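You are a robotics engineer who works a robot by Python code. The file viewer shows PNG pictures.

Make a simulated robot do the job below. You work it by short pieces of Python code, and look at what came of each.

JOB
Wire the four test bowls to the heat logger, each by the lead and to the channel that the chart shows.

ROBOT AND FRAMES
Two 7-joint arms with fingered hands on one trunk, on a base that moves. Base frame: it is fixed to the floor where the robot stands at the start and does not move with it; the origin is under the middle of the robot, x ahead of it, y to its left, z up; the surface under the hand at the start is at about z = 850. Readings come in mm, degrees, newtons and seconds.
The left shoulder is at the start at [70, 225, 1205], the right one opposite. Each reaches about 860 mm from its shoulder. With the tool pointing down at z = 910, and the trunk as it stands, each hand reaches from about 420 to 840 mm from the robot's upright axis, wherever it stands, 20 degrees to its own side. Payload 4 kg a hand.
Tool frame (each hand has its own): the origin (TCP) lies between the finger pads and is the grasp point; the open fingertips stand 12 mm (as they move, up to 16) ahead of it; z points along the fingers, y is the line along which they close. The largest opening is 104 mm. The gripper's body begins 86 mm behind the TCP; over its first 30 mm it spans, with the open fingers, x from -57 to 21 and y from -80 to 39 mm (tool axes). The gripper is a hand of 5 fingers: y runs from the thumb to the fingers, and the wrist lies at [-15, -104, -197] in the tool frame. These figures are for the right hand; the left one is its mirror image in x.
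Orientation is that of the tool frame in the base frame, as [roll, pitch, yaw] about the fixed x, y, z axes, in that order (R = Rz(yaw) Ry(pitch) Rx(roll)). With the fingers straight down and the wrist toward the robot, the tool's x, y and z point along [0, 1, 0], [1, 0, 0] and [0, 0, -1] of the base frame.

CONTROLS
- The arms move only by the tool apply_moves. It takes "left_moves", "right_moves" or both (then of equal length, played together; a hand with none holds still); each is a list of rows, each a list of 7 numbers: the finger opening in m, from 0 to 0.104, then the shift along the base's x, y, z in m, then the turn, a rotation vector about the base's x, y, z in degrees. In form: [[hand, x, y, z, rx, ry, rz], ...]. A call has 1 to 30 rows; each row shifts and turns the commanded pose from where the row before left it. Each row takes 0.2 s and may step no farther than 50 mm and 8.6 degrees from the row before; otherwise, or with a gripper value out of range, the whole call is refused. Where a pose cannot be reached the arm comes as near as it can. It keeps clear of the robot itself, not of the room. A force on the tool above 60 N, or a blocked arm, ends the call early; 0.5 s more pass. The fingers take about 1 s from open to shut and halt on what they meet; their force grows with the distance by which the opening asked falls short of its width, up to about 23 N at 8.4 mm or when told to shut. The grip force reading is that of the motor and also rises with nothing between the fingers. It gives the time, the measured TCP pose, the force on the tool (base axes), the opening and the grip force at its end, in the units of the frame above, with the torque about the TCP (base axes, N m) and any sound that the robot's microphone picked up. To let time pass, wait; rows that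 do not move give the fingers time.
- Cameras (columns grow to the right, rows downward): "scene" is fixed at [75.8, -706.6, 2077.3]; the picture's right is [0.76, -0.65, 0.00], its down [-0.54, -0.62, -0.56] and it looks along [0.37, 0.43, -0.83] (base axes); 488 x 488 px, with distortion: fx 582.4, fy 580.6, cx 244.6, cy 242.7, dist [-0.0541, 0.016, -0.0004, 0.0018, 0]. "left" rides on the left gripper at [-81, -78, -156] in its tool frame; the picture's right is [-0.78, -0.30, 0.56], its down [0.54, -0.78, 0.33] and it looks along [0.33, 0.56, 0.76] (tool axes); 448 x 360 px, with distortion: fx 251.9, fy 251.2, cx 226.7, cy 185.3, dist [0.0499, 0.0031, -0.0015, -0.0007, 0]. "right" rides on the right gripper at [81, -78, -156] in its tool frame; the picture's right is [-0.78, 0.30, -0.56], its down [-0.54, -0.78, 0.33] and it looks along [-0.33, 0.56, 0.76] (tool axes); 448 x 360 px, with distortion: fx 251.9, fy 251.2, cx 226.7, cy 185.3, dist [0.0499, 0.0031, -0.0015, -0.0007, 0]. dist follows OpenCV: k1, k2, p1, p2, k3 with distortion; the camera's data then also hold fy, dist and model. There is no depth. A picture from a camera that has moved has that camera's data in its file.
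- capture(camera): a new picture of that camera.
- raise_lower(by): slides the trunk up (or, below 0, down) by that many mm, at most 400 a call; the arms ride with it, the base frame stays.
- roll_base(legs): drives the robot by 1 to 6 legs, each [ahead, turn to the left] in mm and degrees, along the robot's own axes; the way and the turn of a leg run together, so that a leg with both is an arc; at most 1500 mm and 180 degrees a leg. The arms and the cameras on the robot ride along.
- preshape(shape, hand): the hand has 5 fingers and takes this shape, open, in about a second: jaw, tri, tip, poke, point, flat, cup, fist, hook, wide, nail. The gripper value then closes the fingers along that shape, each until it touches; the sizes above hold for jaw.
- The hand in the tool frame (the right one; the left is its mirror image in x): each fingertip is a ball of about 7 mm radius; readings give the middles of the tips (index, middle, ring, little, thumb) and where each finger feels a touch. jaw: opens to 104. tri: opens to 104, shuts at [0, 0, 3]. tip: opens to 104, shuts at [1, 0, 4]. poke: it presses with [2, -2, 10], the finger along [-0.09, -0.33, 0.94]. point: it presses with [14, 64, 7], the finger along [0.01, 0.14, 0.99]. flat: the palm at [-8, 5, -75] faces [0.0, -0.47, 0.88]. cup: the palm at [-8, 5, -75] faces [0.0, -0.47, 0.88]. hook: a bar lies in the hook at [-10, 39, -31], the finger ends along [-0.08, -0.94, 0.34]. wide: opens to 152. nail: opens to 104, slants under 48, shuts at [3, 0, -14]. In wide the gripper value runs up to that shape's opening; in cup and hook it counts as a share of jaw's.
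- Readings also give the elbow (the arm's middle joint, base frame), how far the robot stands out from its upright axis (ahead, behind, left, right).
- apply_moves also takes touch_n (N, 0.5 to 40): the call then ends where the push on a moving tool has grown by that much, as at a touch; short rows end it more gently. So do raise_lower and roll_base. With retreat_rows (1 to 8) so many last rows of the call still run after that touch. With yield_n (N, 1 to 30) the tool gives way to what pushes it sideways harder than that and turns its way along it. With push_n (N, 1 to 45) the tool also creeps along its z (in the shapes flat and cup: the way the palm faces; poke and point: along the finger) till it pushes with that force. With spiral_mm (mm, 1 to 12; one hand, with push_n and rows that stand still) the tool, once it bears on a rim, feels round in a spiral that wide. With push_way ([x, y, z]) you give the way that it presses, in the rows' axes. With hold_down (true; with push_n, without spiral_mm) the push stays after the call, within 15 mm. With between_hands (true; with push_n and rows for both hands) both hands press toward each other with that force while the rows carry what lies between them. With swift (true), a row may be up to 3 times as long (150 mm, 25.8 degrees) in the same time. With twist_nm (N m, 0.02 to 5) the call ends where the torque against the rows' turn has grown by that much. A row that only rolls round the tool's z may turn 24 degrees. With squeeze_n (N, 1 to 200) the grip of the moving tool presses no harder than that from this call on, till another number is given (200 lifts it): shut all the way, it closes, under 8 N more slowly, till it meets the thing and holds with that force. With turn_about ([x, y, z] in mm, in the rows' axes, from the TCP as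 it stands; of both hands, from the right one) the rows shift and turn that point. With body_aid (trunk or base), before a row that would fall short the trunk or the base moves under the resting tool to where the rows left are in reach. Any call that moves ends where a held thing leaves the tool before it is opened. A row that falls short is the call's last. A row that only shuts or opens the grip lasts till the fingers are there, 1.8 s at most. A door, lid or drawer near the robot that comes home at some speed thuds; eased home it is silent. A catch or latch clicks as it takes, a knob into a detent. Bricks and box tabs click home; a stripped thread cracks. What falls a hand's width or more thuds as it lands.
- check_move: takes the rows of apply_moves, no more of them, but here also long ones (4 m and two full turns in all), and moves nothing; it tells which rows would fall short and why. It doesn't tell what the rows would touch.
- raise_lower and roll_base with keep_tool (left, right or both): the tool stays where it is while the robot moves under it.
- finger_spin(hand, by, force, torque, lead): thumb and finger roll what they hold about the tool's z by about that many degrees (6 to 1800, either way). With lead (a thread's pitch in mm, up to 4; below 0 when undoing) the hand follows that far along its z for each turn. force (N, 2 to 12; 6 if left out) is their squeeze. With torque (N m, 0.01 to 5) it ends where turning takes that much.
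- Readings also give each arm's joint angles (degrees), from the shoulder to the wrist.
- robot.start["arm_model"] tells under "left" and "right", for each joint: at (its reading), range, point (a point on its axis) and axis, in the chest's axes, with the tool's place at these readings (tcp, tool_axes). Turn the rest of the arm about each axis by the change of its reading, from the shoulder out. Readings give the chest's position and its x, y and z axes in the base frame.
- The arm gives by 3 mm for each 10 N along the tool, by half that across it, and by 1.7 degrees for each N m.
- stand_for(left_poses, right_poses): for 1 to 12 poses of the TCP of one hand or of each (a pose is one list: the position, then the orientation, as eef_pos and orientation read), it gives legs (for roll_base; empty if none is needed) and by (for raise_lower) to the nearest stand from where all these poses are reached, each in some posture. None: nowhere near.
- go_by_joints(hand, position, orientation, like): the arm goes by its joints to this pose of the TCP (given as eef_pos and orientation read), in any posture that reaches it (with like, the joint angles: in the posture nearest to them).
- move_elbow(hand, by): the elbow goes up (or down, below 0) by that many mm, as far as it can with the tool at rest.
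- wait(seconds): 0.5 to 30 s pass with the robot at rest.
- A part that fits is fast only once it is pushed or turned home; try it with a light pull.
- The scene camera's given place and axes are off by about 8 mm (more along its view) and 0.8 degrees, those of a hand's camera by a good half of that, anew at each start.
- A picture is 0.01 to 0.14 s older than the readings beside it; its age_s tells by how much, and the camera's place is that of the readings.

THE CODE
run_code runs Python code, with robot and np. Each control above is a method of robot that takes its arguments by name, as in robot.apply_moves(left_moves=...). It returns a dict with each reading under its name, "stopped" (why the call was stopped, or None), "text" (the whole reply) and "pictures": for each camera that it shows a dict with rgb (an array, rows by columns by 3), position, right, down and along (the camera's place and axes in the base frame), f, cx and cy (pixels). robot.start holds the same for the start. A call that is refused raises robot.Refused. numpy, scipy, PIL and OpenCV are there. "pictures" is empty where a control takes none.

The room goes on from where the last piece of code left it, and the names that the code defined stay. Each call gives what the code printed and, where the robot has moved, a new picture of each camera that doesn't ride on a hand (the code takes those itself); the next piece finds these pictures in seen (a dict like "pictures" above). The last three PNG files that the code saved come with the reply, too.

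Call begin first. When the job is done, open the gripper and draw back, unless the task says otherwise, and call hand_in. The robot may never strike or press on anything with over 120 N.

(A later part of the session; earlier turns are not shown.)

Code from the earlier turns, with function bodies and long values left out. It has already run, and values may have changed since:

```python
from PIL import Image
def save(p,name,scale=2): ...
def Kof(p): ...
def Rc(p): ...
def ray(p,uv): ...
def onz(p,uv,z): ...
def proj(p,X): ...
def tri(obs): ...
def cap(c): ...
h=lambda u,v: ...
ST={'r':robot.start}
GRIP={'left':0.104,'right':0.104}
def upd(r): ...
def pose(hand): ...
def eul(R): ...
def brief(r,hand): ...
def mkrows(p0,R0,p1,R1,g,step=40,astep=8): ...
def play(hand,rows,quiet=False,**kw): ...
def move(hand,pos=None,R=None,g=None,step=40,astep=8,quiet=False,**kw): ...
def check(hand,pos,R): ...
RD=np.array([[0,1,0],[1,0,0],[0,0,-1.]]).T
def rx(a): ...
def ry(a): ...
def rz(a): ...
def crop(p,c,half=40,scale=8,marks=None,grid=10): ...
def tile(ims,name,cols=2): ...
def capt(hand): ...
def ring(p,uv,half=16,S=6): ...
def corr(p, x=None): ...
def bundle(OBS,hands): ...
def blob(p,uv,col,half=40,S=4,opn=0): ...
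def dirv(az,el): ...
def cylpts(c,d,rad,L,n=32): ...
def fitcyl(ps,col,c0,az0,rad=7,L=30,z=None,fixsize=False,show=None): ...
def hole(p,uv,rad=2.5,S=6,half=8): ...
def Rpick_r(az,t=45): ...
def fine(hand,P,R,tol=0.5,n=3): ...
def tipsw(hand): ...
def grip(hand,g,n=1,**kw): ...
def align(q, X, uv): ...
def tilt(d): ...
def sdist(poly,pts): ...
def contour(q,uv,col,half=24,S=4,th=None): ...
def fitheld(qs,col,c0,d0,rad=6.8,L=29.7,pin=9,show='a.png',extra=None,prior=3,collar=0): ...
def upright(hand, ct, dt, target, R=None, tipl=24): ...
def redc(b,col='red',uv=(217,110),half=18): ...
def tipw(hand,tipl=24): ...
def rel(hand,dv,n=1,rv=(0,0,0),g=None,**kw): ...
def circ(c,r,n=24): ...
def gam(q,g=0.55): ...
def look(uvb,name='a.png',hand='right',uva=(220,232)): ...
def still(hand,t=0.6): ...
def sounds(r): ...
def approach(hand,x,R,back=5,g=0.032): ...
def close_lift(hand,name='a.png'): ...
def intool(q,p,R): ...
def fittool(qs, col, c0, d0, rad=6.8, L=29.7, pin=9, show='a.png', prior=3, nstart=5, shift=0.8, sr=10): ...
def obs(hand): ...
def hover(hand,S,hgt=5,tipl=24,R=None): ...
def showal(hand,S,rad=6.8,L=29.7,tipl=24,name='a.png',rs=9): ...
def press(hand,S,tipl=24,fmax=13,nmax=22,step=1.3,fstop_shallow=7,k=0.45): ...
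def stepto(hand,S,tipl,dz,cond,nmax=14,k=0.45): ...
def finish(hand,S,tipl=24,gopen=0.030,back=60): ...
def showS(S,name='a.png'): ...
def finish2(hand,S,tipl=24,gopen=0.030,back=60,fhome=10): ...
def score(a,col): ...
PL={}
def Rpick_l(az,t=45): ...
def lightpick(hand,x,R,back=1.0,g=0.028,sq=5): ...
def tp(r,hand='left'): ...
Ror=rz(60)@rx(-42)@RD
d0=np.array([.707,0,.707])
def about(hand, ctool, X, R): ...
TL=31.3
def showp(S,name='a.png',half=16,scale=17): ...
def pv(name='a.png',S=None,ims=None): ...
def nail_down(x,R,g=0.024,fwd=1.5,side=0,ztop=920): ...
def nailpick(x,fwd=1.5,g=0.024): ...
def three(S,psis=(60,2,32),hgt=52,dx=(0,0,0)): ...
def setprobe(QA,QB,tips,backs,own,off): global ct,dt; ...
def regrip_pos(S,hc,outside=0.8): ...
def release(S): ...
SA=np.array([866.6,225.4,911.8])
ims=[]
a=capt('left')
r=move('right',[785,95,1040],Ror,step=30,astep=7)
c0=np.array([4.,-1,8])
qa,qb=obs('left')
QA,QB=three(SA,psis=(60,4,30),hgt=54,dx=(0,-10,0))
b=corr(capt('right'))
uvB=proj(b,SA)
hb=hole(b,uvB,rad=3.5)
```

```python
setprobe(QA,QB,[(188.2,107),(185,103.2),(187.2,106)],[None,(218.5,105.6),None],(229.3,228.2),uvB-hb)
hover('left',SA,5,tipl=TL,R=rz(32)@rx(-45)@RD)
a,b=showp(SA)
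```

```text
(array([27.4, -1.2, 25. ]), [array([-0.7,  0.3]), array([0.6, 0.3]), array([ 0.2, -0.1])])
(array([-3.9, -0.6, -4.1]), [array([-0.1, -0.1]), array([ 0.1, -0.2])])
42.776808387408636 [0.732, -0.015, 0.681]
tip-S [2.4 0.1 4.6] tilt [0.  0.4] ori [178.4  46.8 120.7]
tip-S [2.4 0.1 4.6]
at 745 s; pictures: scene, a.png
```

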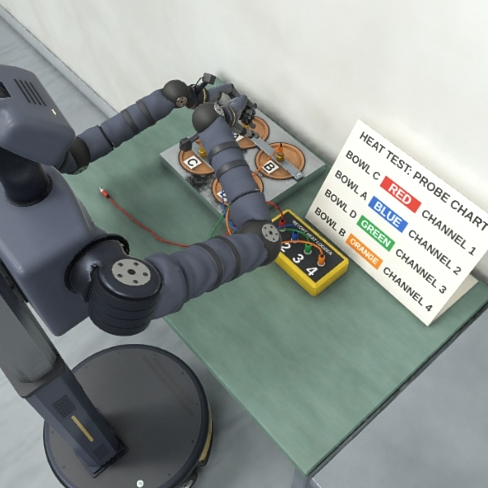

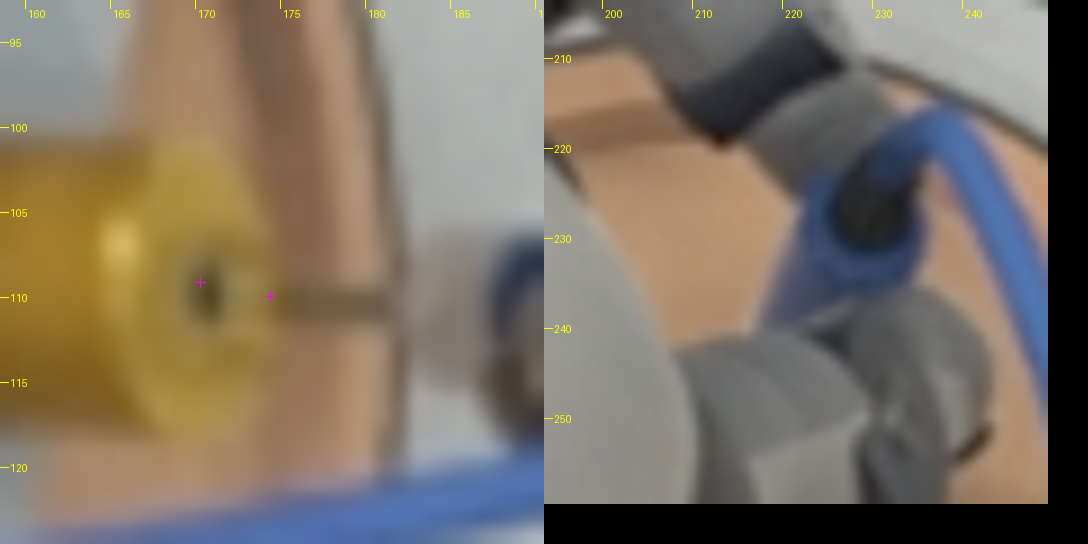

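```python
rel('left',[-2.0,0,-1.5],1,quiet=True)
snap=press('left',SA,TL,fmax=3.5,nmax=9,step=1.0,fstop_shallow=2.3,k=0.2); tp(ST['r'])
a,b=showp(SA)
```

```text
0 tip [-0.   0.5  2.4] F [ 0.4  0.2 -1.2] w 5.6 gf 8.1 []
1 tip [-0.   0.4  2.4] F [-0.9 -0.3  0.2] w 5.6 gf 8.6 []
2 tip [-0.1 -0.4  1.7] F [ 0.7 -0.2  2.6] w 6.4 gf 10.3 []
shallow
[-0.6, 8.3, 4.1] [-0.6, -12.1, 3.5] [[0.5, 3.8, 2.9], None, None, None, [1.5, -6.4, 1.8]]
tip-S [-0.1 -0.4  1.7]
at 748 s; pictures: scene, a.png
```

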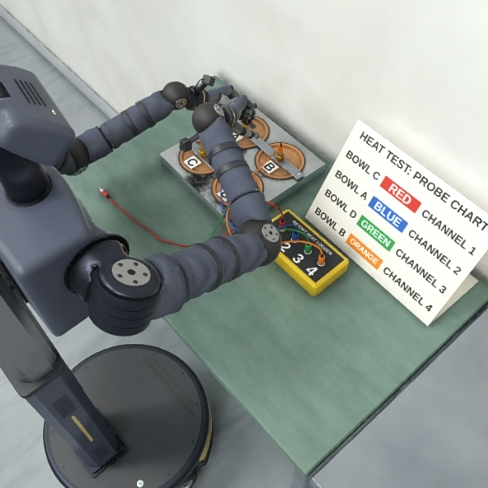

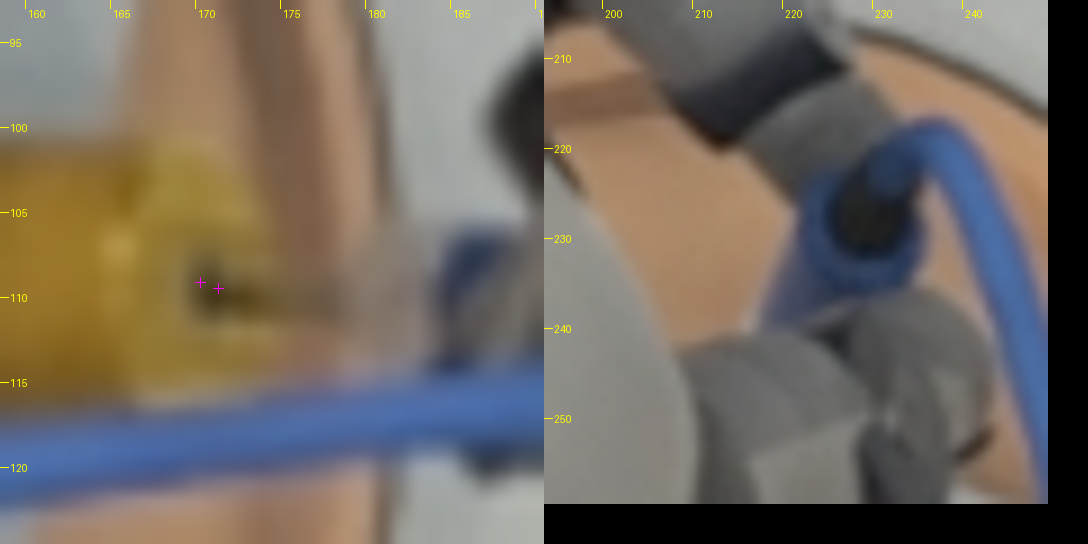

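```python
rel('left',[-0.4,1.2,-0.4],1,quiet=True); F=still('left',0.6); print(tipw('left',TL)-SA)
a,b=showp(SA,'b.png')
rel('left',[0,0,-1.0],1,quiet=True); F=still('left',0.6); print(tipw('left',TL)-SA); tp(ST['r'])
a,b=showp(SA)
```

```text
t=749.5 stop=None left pos=[865.3, 226.6, 950.2] ori=[178.4, 46.9, 120.9] F=[0.0, -0.2, 2.5] M=[0.01, 0.02, -0.01] w=5.0 gf=15.2
[-2.   1.3  1.3]
tip-S [-2.   1.3  1.3]
t=750.4 stop=stopped in row 1 (left hand): the held thing left the tool; the commanded pose is now the measured one left pos=[865.6, 227.4, 947.0] ori=[178.6, 46.8, 120.9] F=[0.4, 0.3, -0.4] M=[0.01, 0.0, 0.04] w=4.1 gf=14.4
t=751.2 stop=None left pos=[865.2, 225.8, 947.9] ori=[178.6, 46.8, 120.9] F=[-0.2, -0.1, -0.6] M=[-0.01, -0.01, 0.01] w=0.0 gf=17.7
[-2.2  0.5 -1. ]
[-2.6, 4.3, 4.9] [1.9, -4.7, 3.0] None
tip-S [-2.2  0.5 -1. ]
at 752 s; pictures: scene, b.png, a.png
```

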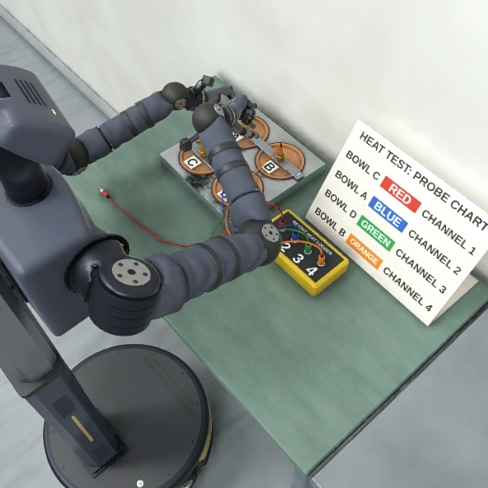

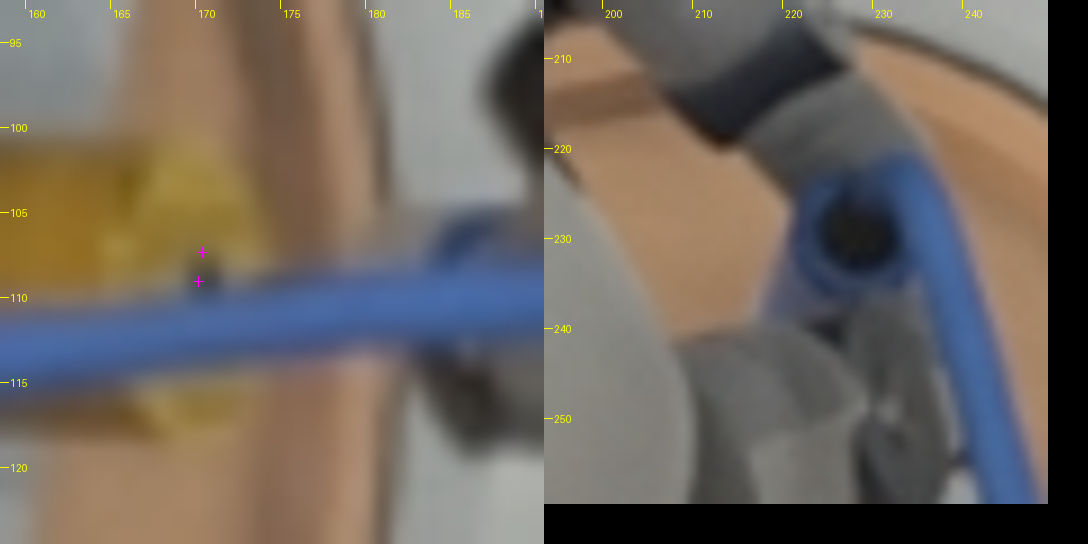

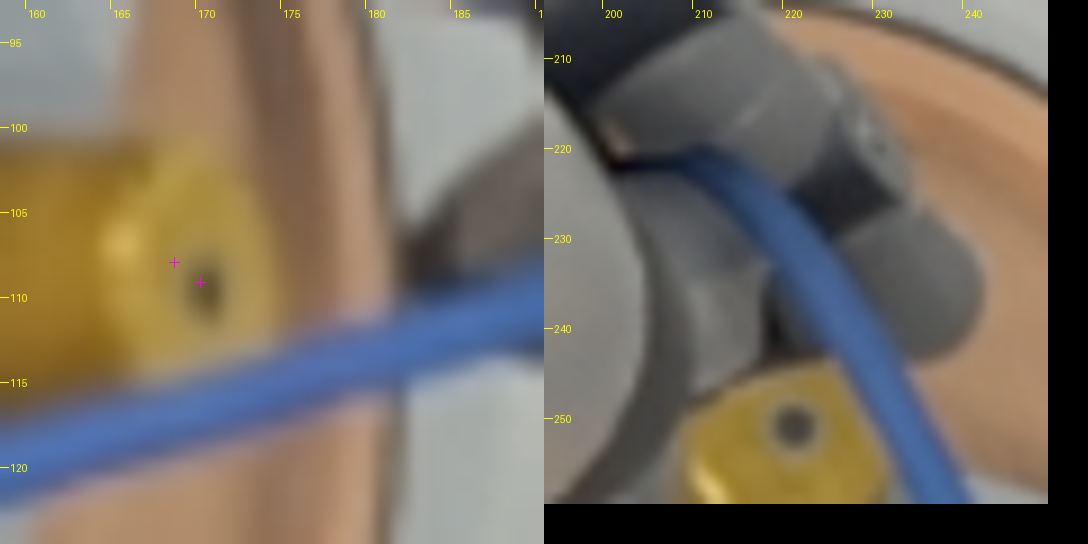

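```python
r=upd(robot.wait(seconds=1)); brief(r,'left'); print(r['left_fingertips'],r.get('left_touch'),sounds(r))
a=capt('left');b=capt('right')
tile([Image.fromarray(gam(q,.75)['rgb']).resize((672,540),Image.BICUBIC) for q in (a,b)],'a.png',2)
tile([crop(gam(a,.6),(205,235),50,6),crop(gam(b,.6),(190,80),50,6)],'b.png')
```

```text
t=754.8 stop=None left pos=[865.3, 225.9, 948.0] ori=[178.6, 46.8, 120.9] F=[0.4, 0.8, 0.1] M=[-0.03, -0.05, 0.01] w=0.0 gf=18.0
[[-4.2, -7.0, 0.0], [9.2, -1.4, -55.7], [24.5, -4.9, -66.2], [36.9, -6.0, -69.7], [7.3, 2.8, 1.8]] None []
at 755 s; pictures: scene, a.png, b.png
```

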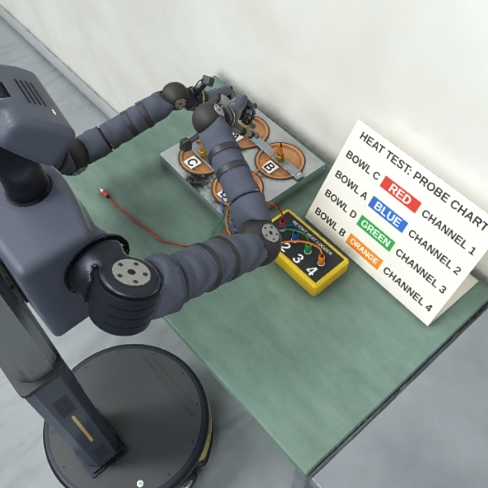

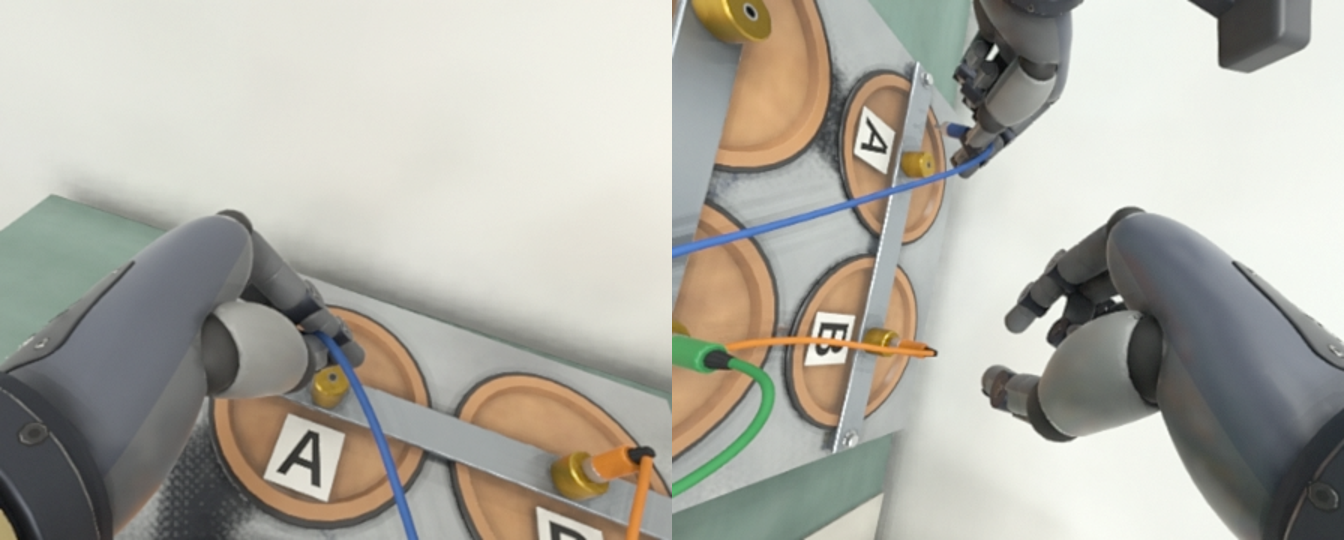

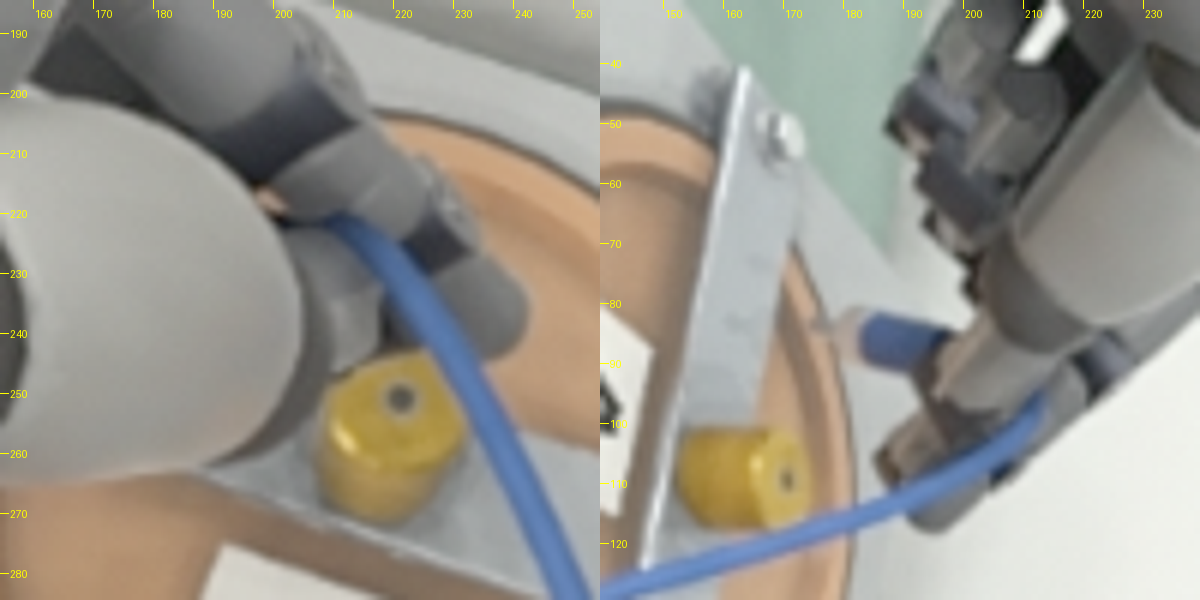

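```python
r=move('right',[720,0,1090],rz(58)@rx(-38)@RD,step=30,astep=7,quiet=True)
r=move('right',[640,-170,1100],rz(50)@rx(-30)@RD,step=30,quiet=True)
p,R=pose('left')
r=move('left',[850,205,968],R,step=6,squeeze_n=12); print(sounds(r))
r=move('left',[790,160,968],R,step=10); print(sounds(r))
ims=[Image.fromarray(capt('left')['rgb'])]
r=move('left',[620,165,962],R,step=12); print(sounds(r))
r=move('left',[555,270,920],rz(10)@rx(-40)@RD,step=10,astep=3); print(sounds(r))
upd(robot.wait(seconds=0.7))
ims.append(Image.fromarray(capt('left')['rgb'])); tile(ims,'a.png'); 
s=cap('scene'); tile([crop(s,(150,170),60,8)],'b.png')
```

```text
t=760.4 stop=None left pos=[848.9, 205.5, 967.5] ori=[178.3, 46.8, 120.8] F=[0.2, 0.1, 0.4] M=[0.0, 0.01, -0.01] w=0.0 gf=12.1
[]
t=762.8 stop=None left pos=[790.3, 160.2, 968.3] ori=[178.4, 46.8, 120.8] F=[-0.4, 0.4, -0.1] M=[0.0, 0.02, 0.02] w=0.0 gf=11.9
[]
t=766.8 stop=None left pos=[620.0, 162.3, 961.1] ori=[178.4, 46.8, 120.9] F=[-0.3, 0.1, 0.2] M=[-0.05, -0.04, -0.02] w=0.0 gf=11.5
[]
t=770.3 stop=None left pos=[555.2, 273.0, 920.8] ori=[-179.3, 39.9, 100.6] F=[-0.2, 1.0, 0.4] M=[-0.01, 0.02, -0.02] w=0.0 gf=12.2
[]
at 772 s; pictures: scene, a.png, b.png
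```

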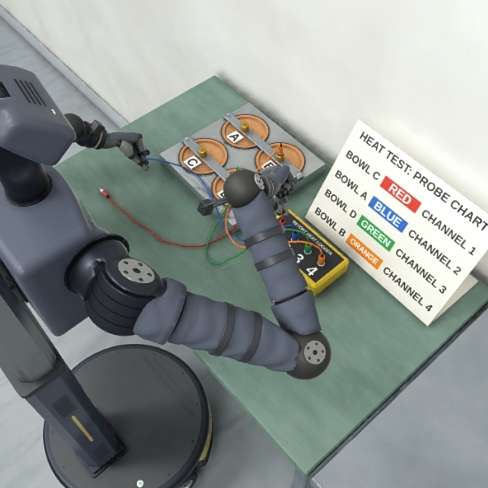

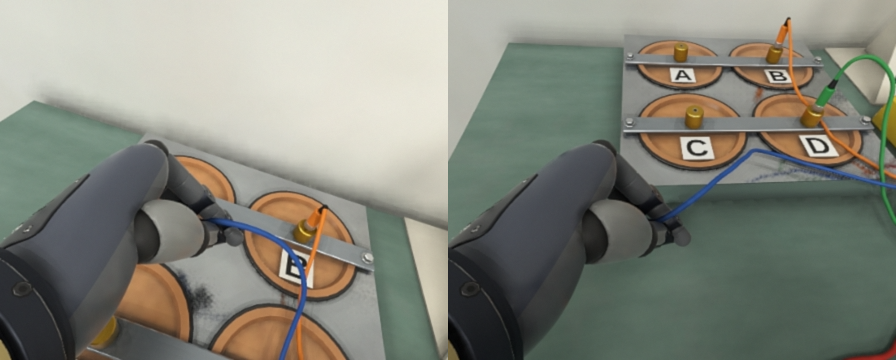

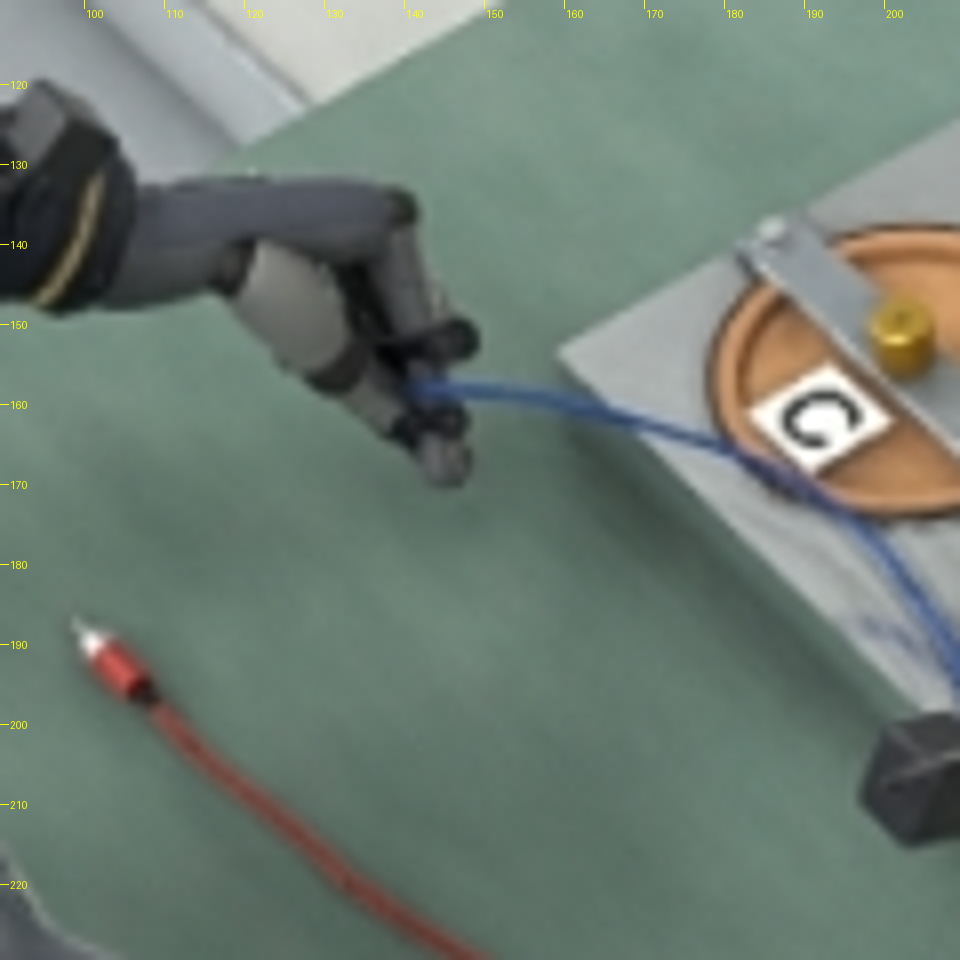

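```python
R=rz(0)@rx(-30)@RD
r=move('left',[510,290,905],R,step=8,astep=3); print(sounds(r))
r=move('left',[505,262,874],R,step=3,touch_n=3); print(sounds(r),r.get('left_touch'))
r=grip('left',0.03,4); print(sounds(r))
ims=[Image.fromarray(capt('left')['rgb'])]
r=grip('left',0.05,2,quiet=True)
r=rel('left',[0,15,60],5); print(sounds(r))
r=move('left',[540,345,950],RD); upd(robot.wait(seconds=0.8)); V=[capt('left')]
ims.append(Image.fromarray(V[0]['rgb'])); tile(ims,'a.png')
```

```text
t=773.8 stop=None left pos=[510.8, 290.3, 905.4] ori=[-179.9, 30.2, 89.8] F=[-1.1, -0.6, -1.6] M=[-0.02, -0.01, -0.01] w=0.0 gf=12.3
[]
t=777.4 stop=None left pos=[505.0, 260.9, 873.8] ori=[179.6, 29.8, 89.7] F=[-1.3, 0.7, 0.2] M=[0.0, 0.01, 0.01] w=0.0 gf=12.3
[] None
t=779.1 stop=None left pos=[505.1, 260.9, 873.6] ori=[179.6, 29.8, 89.7] F=[0.5, 0.1, -0.3] M=[0.0, 0.01, 0.01] w=29.2 gf=0.1
[]
t=781.7 stop=None left pos=[506.0, 277.4, 932.9] ori=[179.6, 29.8, 89.7] F=[-0.9, -0.4, 0.8] M=[0.01, 0.0, -0.04] w=48.1 gf=0.1
[]
t=782.9 stop=None left pos=[538.7, 344.1, 951.3] ori=[180.0, 0.2, 90.2] F=[0.9, 0.3, -0.5] M=[0.0, 0.0, -0.03] w=48.1 gf=0.0
at 784 s; pictures: scene, a.png
```

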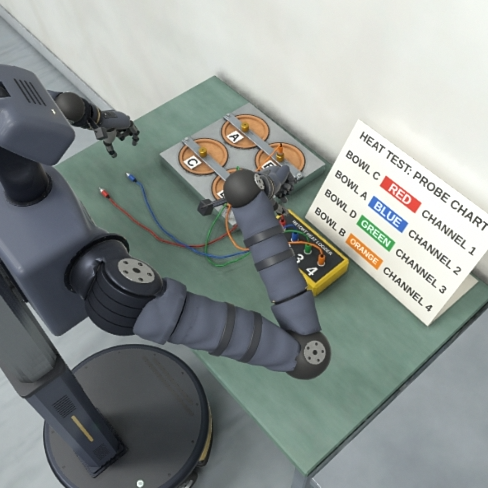

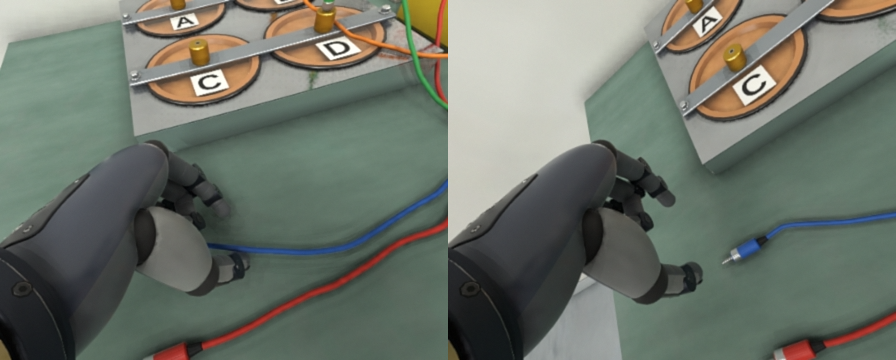

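```python
r=upd(robot.preshape(shape='nail',hand='left')); GRIP['left']=0.03
move('left',[535,385,930],rz(-20)@RD,quiet=True); upd(robot.wait(seconds=0.8)); V.append(capt('left'))
cb=onz(corr(V[0]),(301,248),855.3)
PL['blue']=fitcyl(V,'blue',cb,95,rad=5.7,L=21.2,z=855.3,fixsize=True,show='b.png')
move('right',[700,-40,1095],rz(58)@rx(-38)@RD,step=30,astep=7,quiet=True)
def nailpick(x,fwd=1.5,g=0.024,sq=10):
    R=Rpick_l(x[3]); t=check('left',x[:3]+[0,12,-6],R); print(t[:60])
    if not t.startswith('every'): print(t); return False
    r,zz=nail_down(x,R,g=g,fwd=fwd)
    ims=[crop(gam(capt('left'),.7),(222,230),35,6)]; ok=False
    if zz<861:
        F=still('left',0.5)
        for i in range(3):
            if F[2]>3: break
            rel('left',[0,0,-0.8],1,quiet=True); F=still('left',0.5)
        r=grip('left',0.0,3,squeeze_n=5); tp(r); ims.append(crop(gam(capt('left'),.7),(222,230),35,6))
        r=rel('left',[0,0,11],3); tp(r); ok=not r['stopped']
        if ok:
            r=grip('left',0.0,3,squeeze_n=sq); tp(r)
        ims.append(crop(gam(capt('left'),.7),(222,230),35,6))
    tile(ims,'a.png',3); return ok
nailpick(PL['blue'])
```

```text
blue [529.2 322.3 855.3  94.3   5.7  21.2] n 2 rms [0.6, 0.8]
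every row is in reach
left fingertips at the last pose, as n
t=794.9 stop=stopped in row 10 (left hand): the force on the tool changed by as much as was asked; the commanded pose now lies on the row's line, as far along as the tool got left pos=[526.2, 335.7, 849.6] ori=[-179.7, -45.1, 94.1] F=[0.8, -0.1, 1.5] M=[-0.01, 0.03, -0.03] w=24.8 gf=0.0
[None, None, None, None, [-7.8, -14.8, -8.3]] tips [[546.  324.7 857.1]
 [508.  322.7 858.4]] mid-target [-2.1 -0.2  2.5]
t=795.4 stop=None left pos=[526.6, 334.8, 849.8] ori=[-179.8, -45.1, 94.2] F=[0.1, 1.3, 0.0] M=[0.0, -0.01, 0.01] w=25.1 gf=0.0
t=796.3 stop=None left pos=[526.7, 335.1, 849.8] ori=[-179.7, -45.1, 94.1] F=[-0.1, -0.4, 1.9] M=[-0.04, 0.08, 0.0] w=25.1 gf=0.1
t=797.4 stop=None left pos=[526.4, 335.6, 849.7] ori=[180.0, -44.9, 94.4] F=[-0.1, -0.6, 3.9] M=[-0.02, 0.03, 0.01] w=25.2 gf=0.1
t=798.5 stop=None left pos=[527.6, 333.3, 850.2] ori=[179.7, -45.0, 94.7] F=[1.6, -0.3, 4.6] M=[-0.06, -0.06, 0.02] w=8.4 gf=4.6
[-3.7, 9.8, -12.7] [-1.6, -14.0, -14.3] [[-6.8, 5.5, -7.7], None, None, None, [-3.8, -7.7, -13.0]]
t=799.6 stop=None left pos=[526.9, 334.1, 860.0] ori=[-179.9, -45.0, 94.2] F=[0.2, -0.6, 0.3] M=[0.02, 0.01, 0.03] w=8.1 gf=3.1
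[-4.0, 9.6, -14.3] [-4.3, -13.5, -15.0] [[-4.0, 4.0, -12.8], None, None, None, [-3.0, -7.1, -11.9]]
t=800.4 stop=None left pos=[526.8, 334.5, 859.7] ori=[-179.9, -45.1, 94.3] F=[0.2, 0.2, 0.7] M=[0.0, -0.01, 0.0] w=6.5 gf=4.6
[-3.7, 8.9, -12.5] [-4.3, -13.5, -15.0] [[-2.9, 4.2, -11.0], None, None, None, [-3.0, -8.3, -10.8]]
at 800 s; pictures: scene, b.png, a.png
```

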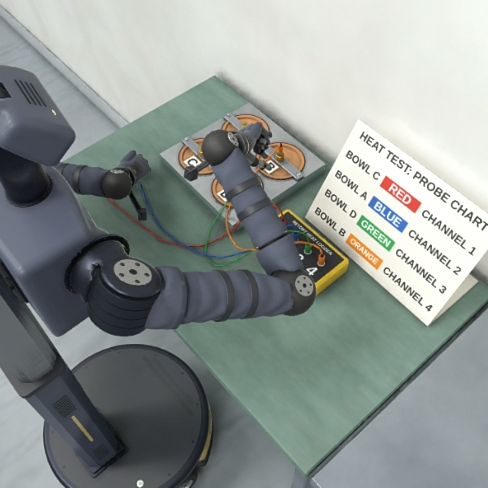

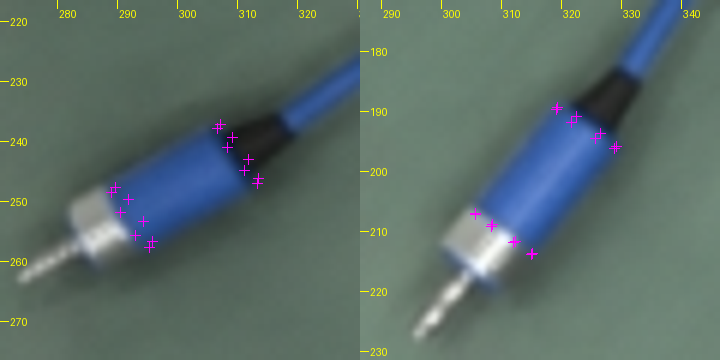

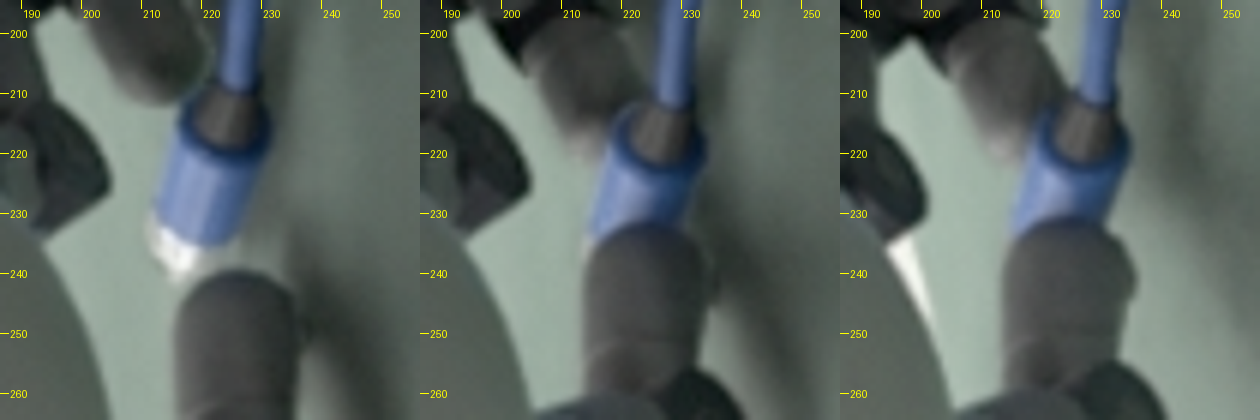

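```python
RA=rz(42)@rx(-45)@RD
c0=np.array([-4.5,-1.7,-9.5])
ok=True
for P,R,st in [([535,290,915],Rpick_l(92,35),14),([580,230,960],Rpick_l(100,0),15),([690,180,965],RA,15),([790,195,958],RA,12)]:
    r=move('left',P,R,step=st,astep=5); tp(r)
    if r['stopped'] or r['left_gripper_width']<2: ok=False; break
if ok:
    a0=capt('left')
    r=move('right',[785,95,1040],Ror,step=30,astep=7,quiet=True)
    r=move('left',about('left',c0,SA+[0,0,52],RA),RA,step=10); tp(r)
    qa,qb=obs('left'); tp(ST['r'])
    tile([crop(gam(a0,.7),(228,225),26,9),crop(gam(qa,.7),(228,225),26,9),crop(gam(qb,.7),proj(qb,c0+d0*12),26,9,marks=proj(qb,[[17,-1.8,12.3],[-13.5,-1.1,-18]]))],'a.png',3)
```

```text
t=802.0 stop=None left pos=[534.9, 291.5, 915.5] ori=[179.9, -34.7, 92.3] F=[-0.7, 0.3, -0.9] M=[-0.01, 0.01, 0.03] w=6.5 gf=5.1
[-3.7, 8.9, -12.5] [-4.3, -13.5, -15.0] [[-2.9, 3.9, -11.2], None, None, None, [-3.6, -8.0, -10.4]]
t=804.1 stop=None left pos=[580.1, 228.3, 958.7] ori=[179.8, -0.1, 99.8] F=[-0.1, 0.0, -0.5] M=[-0.01, 0.0, -0.03] w=6.5 gf=4.7
[-3.7, 8.9, -12.5] [-4.3, -13.5, -15.0] [[-2.6, 3.6, -11.5], None, None, None, [-1.6, -8.4, -11.6]]
t=806.9 stop=None left pos=[687.8, 180.5, 966.4] ori=[-179.8, 44.9, 132.4] F=[0.5, -0.2, 0.4] M=[0.03, -0.01, 0.0] w=6.5 gf=4.3
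[-3.7, 8.9, -12.5] [-4.3, -13.5, -15.0] [[-1.8, 4.1, -10.3], None, None, None, [-2.2, -7.7, -11.1]]
t=809.1 stop=None left pos=[793.2, 195.0, 957.9] ori=[-179.8, 45.2, 132.1] F=[1.3, 0.9, -0.2] M=[0.03, -0.02, 0.0] w=6.5 gf=4.8
[-3.7, 8.9, -12.5] [-4.3, -13.5, -15.0] [[-2.5, 3.5, -10.0], None, None, None, [-1.6, -8.3, -11.1]]
t=813.1 stop=None left pos=[869.9, 224.5, 953.4] ori=[179.7, 44.9, 131.4] F=[0.2, 1.1, 0.0] M=[0.02, 0.01, 0.03] w=6.5 gf=4.3
[-3.7, 8.9, -12.5] [-4.3, -13.5, -15.0] [[-1.2, 3.9, -10.8], None, None, None, [-2.9, -8.4, -10.6]]
[-3.7, 8.9, -12.5] [-4.3, -13.5, -15.0] [[-2.0, 4.2, -9.9], None, None, None, [-1.2, -8.2, -11.3]]
at 814 s; pictures: scene, a.png
```

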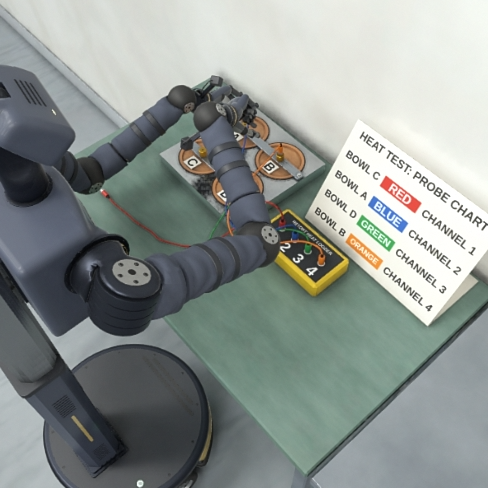

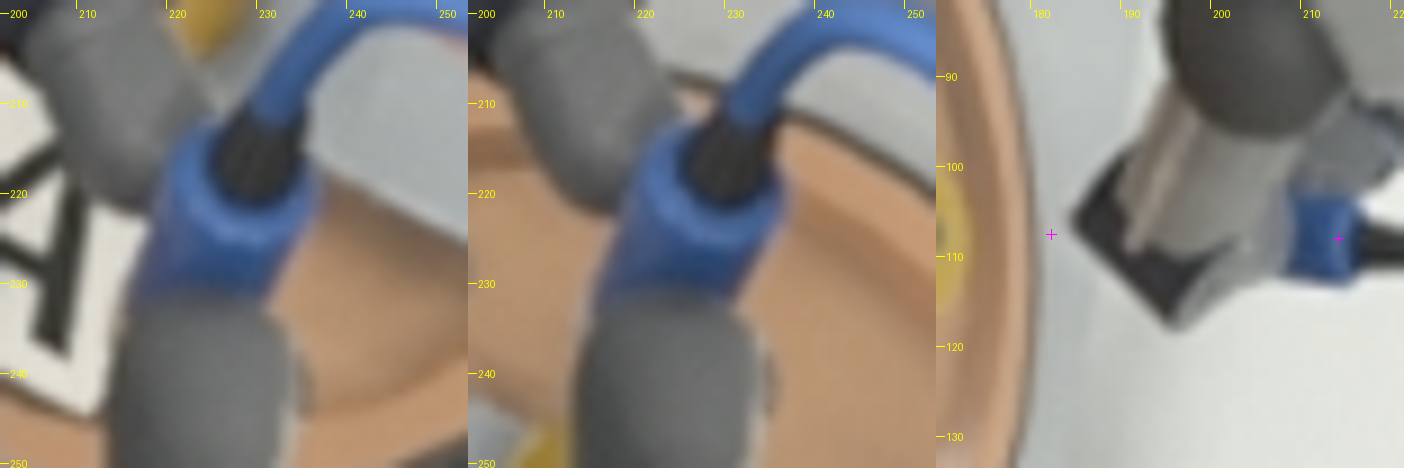

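```python
QA,QB=three(SA,psis=(64,12),hgt=54,dx=(0,0))
b=corr(capt('right')); uvB=proj(b,SA); hb=hole(b,uvB,rad=3.5); print(uvB,hb)
```

```text
[-3.7, 8.9, -12.5] [-2.5, -13.2, -14.7] [[-1.9, 3.8, -9.9], None, None, None, [-3.4, -8.8, -11.7]]
[-4.5, 8.8, -14.3] [-2.6, -13.4, -15.3] [[-2.2, 5.0, -9.5], None, None, None, [-2.1, -8.4, -10.9]]
[168.2 108.1] [168.9 107.6]
at 820 s; pictures: scene, a.png
```

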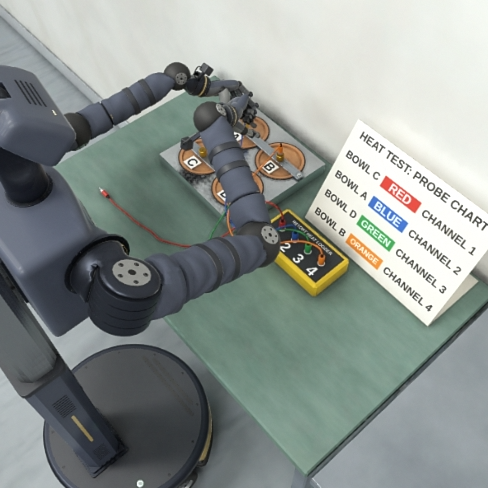

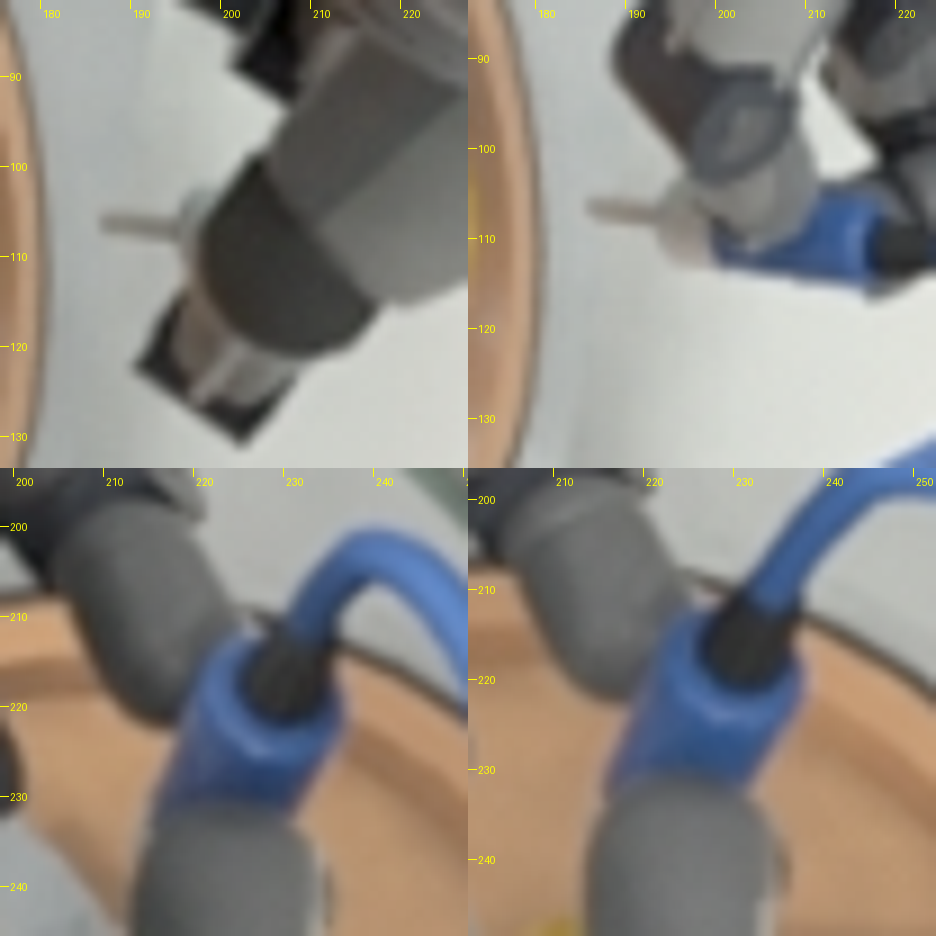

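```python
setprobe(QA,QB,[(186.7,106),(185.7,106.4)],[None,(216.5,110.3)],(229.8,218.2),uvB-hb)
hover('left',SA,5,tipl=TL,R=rz(20)@rx(-45)@RD); tp(ST['r'])
a,b=showp(SA)
```

```text
(array([17.1, -3.2,  8. ]), [array([ 0.2, -0.1]), array([-0.2, -0.1])])
(array([-14.8,  -1. , -18.4]), [array([0.1, 0.1]), array([-0.2,  0.2])])
41.41799896351741 [0.77, -0.052, 0.636]
tip-S [ 1.4 -1.   5. ] tilt [0.3 0. ] ori [174.9  50.4 105.8]
[-4.5, 8.8, -14.3] [-2.6, -13.4, -15.3] [[-2.2, 4.2, -10.1], None, None, None, [-2.2, -8.3, -10.1]]
tip-S [ 1.4 -1.   5. ]
at 823 s; pictures: scene, a.png
```

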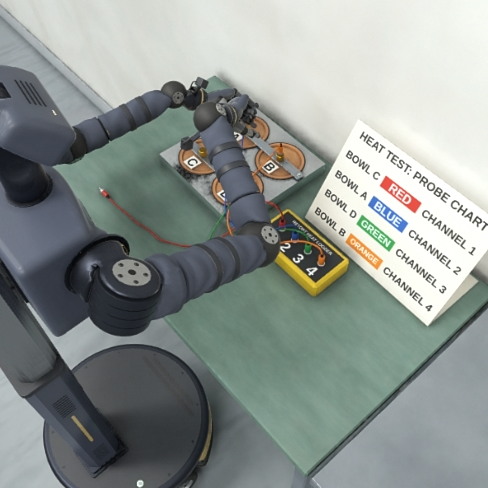

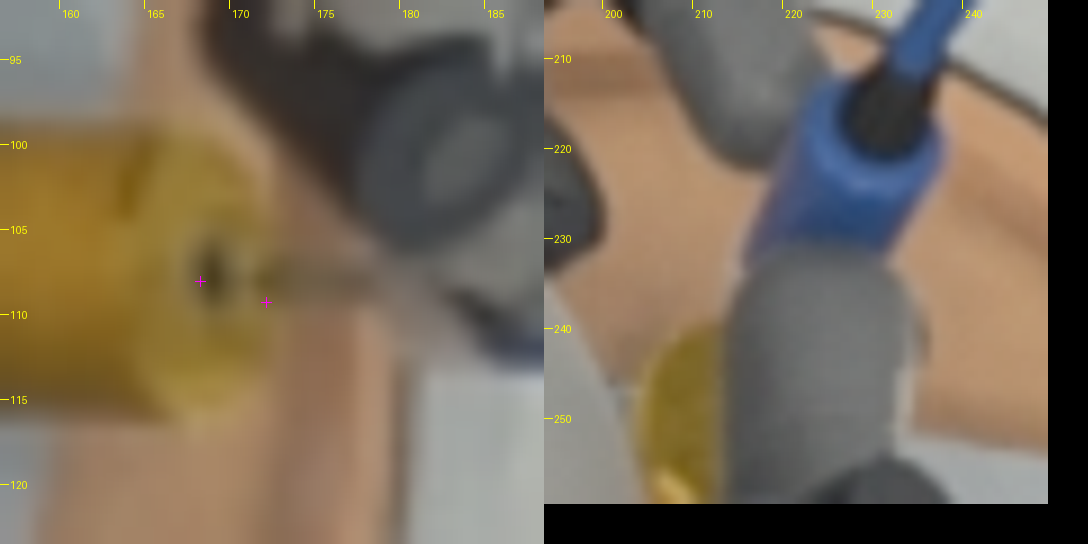

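```python
rel('left',[-0.9,-0.2,-1.0],1,quiet=True)
snap=press('left',SA,TL,fmax=3.2,nmax=9,step=1.0,fstop_shallow=1.9,k=0.0); tp(ST['r'])
a,b=showp(SA)
```

```text
0 tip [-1.1  0.   1.8] F [ 0.5 -0.5  0.9] w 6.6 gf 4.1 []
1 tip [-0.1  0.1  1.2] F [0.7 0.2 2.5] w 6.5 gf 7.8 []
shallow
[-4.5, 8.8, -14.3] [-2.6, -13.4, -15.3] [[-2.9, 4.2, -8.8], None, None, None, [-1.4, -8.5, -10.7]]
tip-S [-0.1  0.1  1.2]
at 826 s; pictures: scene, a.png
```

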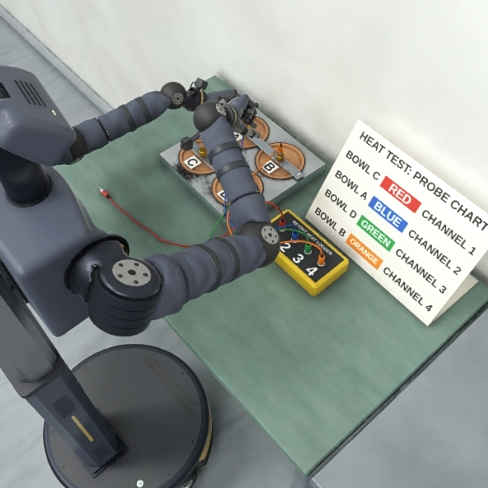

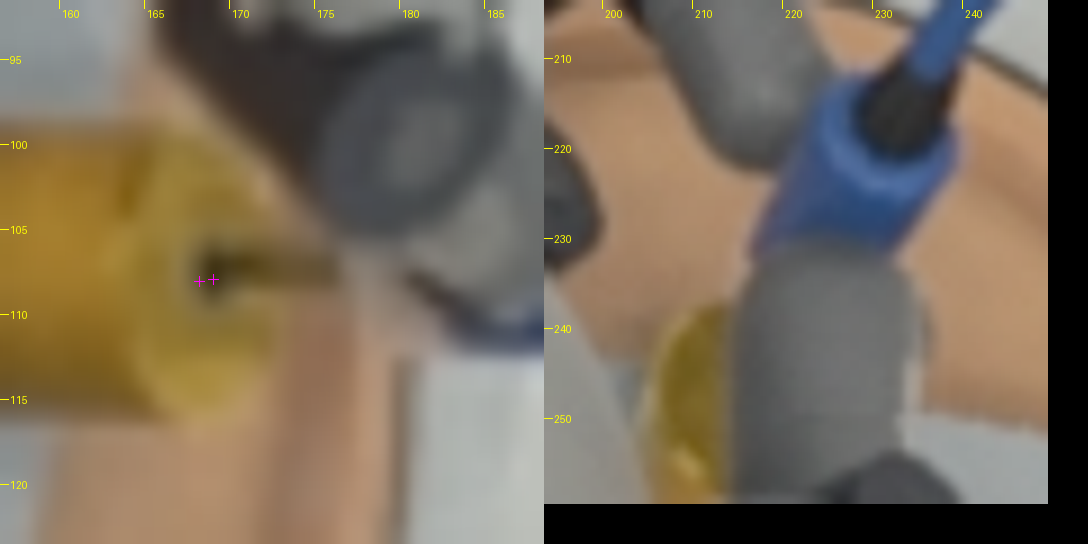

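```python
ims=[]
for dv in ([0,0.3,-1.0],[-0.2,0.5,-1.0]):
    r=rel('left',dv,1,quiet=True); F=still('left',0.5); tp(ST['r']); print(tipw('left',TL)-SA)
    a,b=pv(S=SA,ims=ims)
    if F[2]>4.2 or r['stopped']: break
tile(ims,'b.png'); a,b=showp(SA)
```

```text
t=826.5 stop=None left pos=[870.1, 222.0, 931.3] ori=[174.7, 50.4, 105.8] F=[0.3, -1.0, 3.0] M=[0.0, 0.01, 0.02] w=6.4 gf=9.9
[-4.5, 8.8, -14.3] [-3.6, -12.9, -15.0] [[-2.2, 4.3, -9.2], None, None, None, [-2.5, -8.4, -8.4]]
[-0.1  0.3  1.1]
t=827.7 stop=None left pos=[868.1, 223.2, 931.1] ori=[174.7, 50.4, 105.8] F=[-0.4, 0.1, 3.9] M=[0.02, 0.01, 0.0] w=6.5 gf=9.7
[-4.5, 8.8, -14.3] [-3.6, -12.9, -15.0] [[-1.6, 4.6, -8.4], None, None, None, [-1.8, -7.7, -8.8]]
[-2.1  1.5  0.9]
tip-S [-2.1  1.5  0.9]
at 828 s; pictures: scene, b.png, a.png
```

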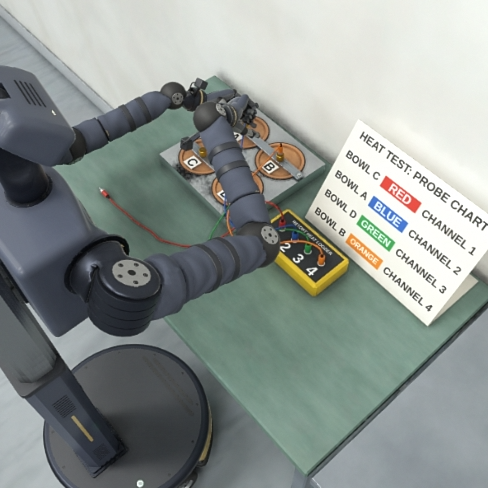

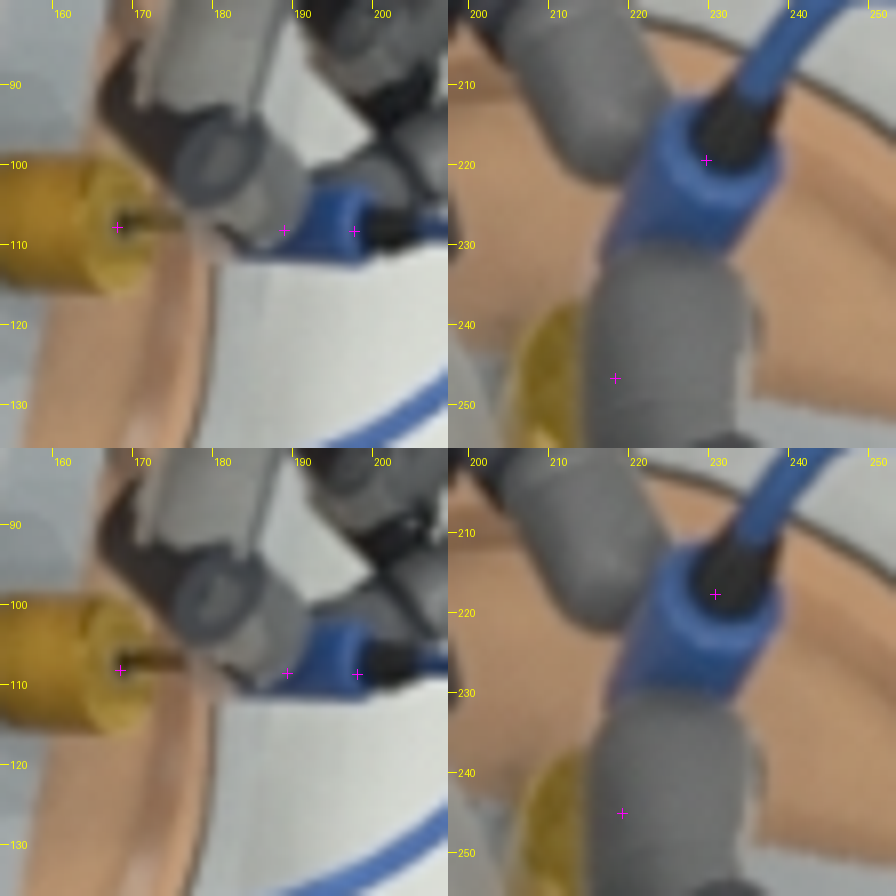

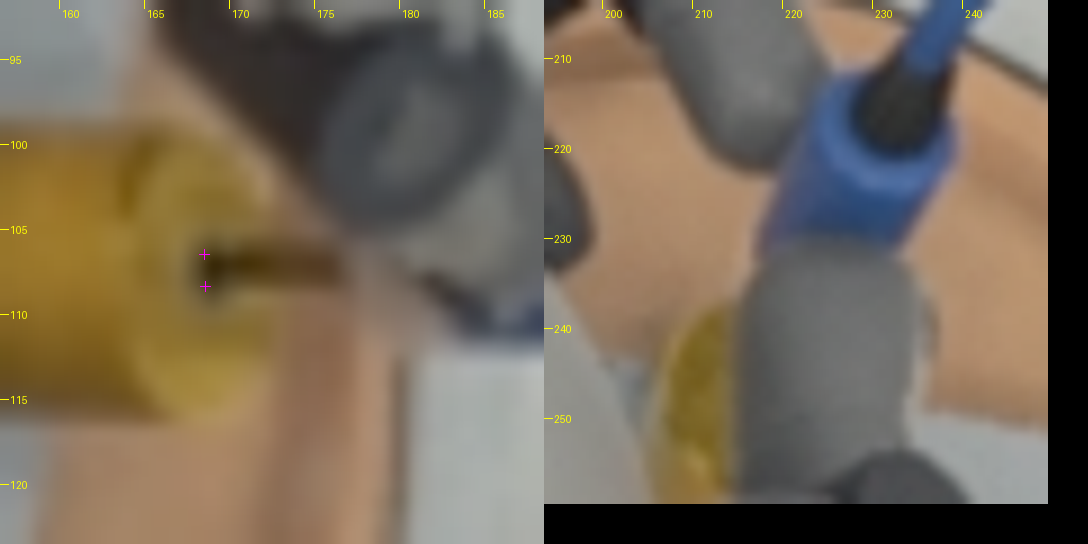

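```python
r=rel('left',[0,0,4.5],2,quiet=True); F=still('left',0.5)
r=rel('left',[0.2,-1.6,0],1,quiet=True); F=still('left',0.5); tp(ST['r']); print(tipw('left',TL)-SA)
a,b=showp(SA)
```

```text
t=829.3 stop=None left pos=[869.5, 223.9, 934.2] ori=[174.7, 50.4, 105.8] F=[0.6, 0.9, -0.5] M=[0.03, 0.0, 0.01] w=5.8 gf=4.3
t=830.3 stop=None left pos=[870.6, 221.3, 934.3] ori=[174.7, 50.4, 105.8] F=[-0.2, 0.3, 0.2] M=[0.01, 0.01, -0.01] w=5.8 gf=4.6
[-4.1, 9.8, -12.7] [-2.7, -13.0, -14.4] [[-0.4, 4.2, -9.0], None, None, None, [-1.2, -7.4, -8.4]]
[ 0.4 -0.4  4.1]
tip-S [ 0.4 -0.4  4.1]
at 830 s; pictures: scene, a.png
```

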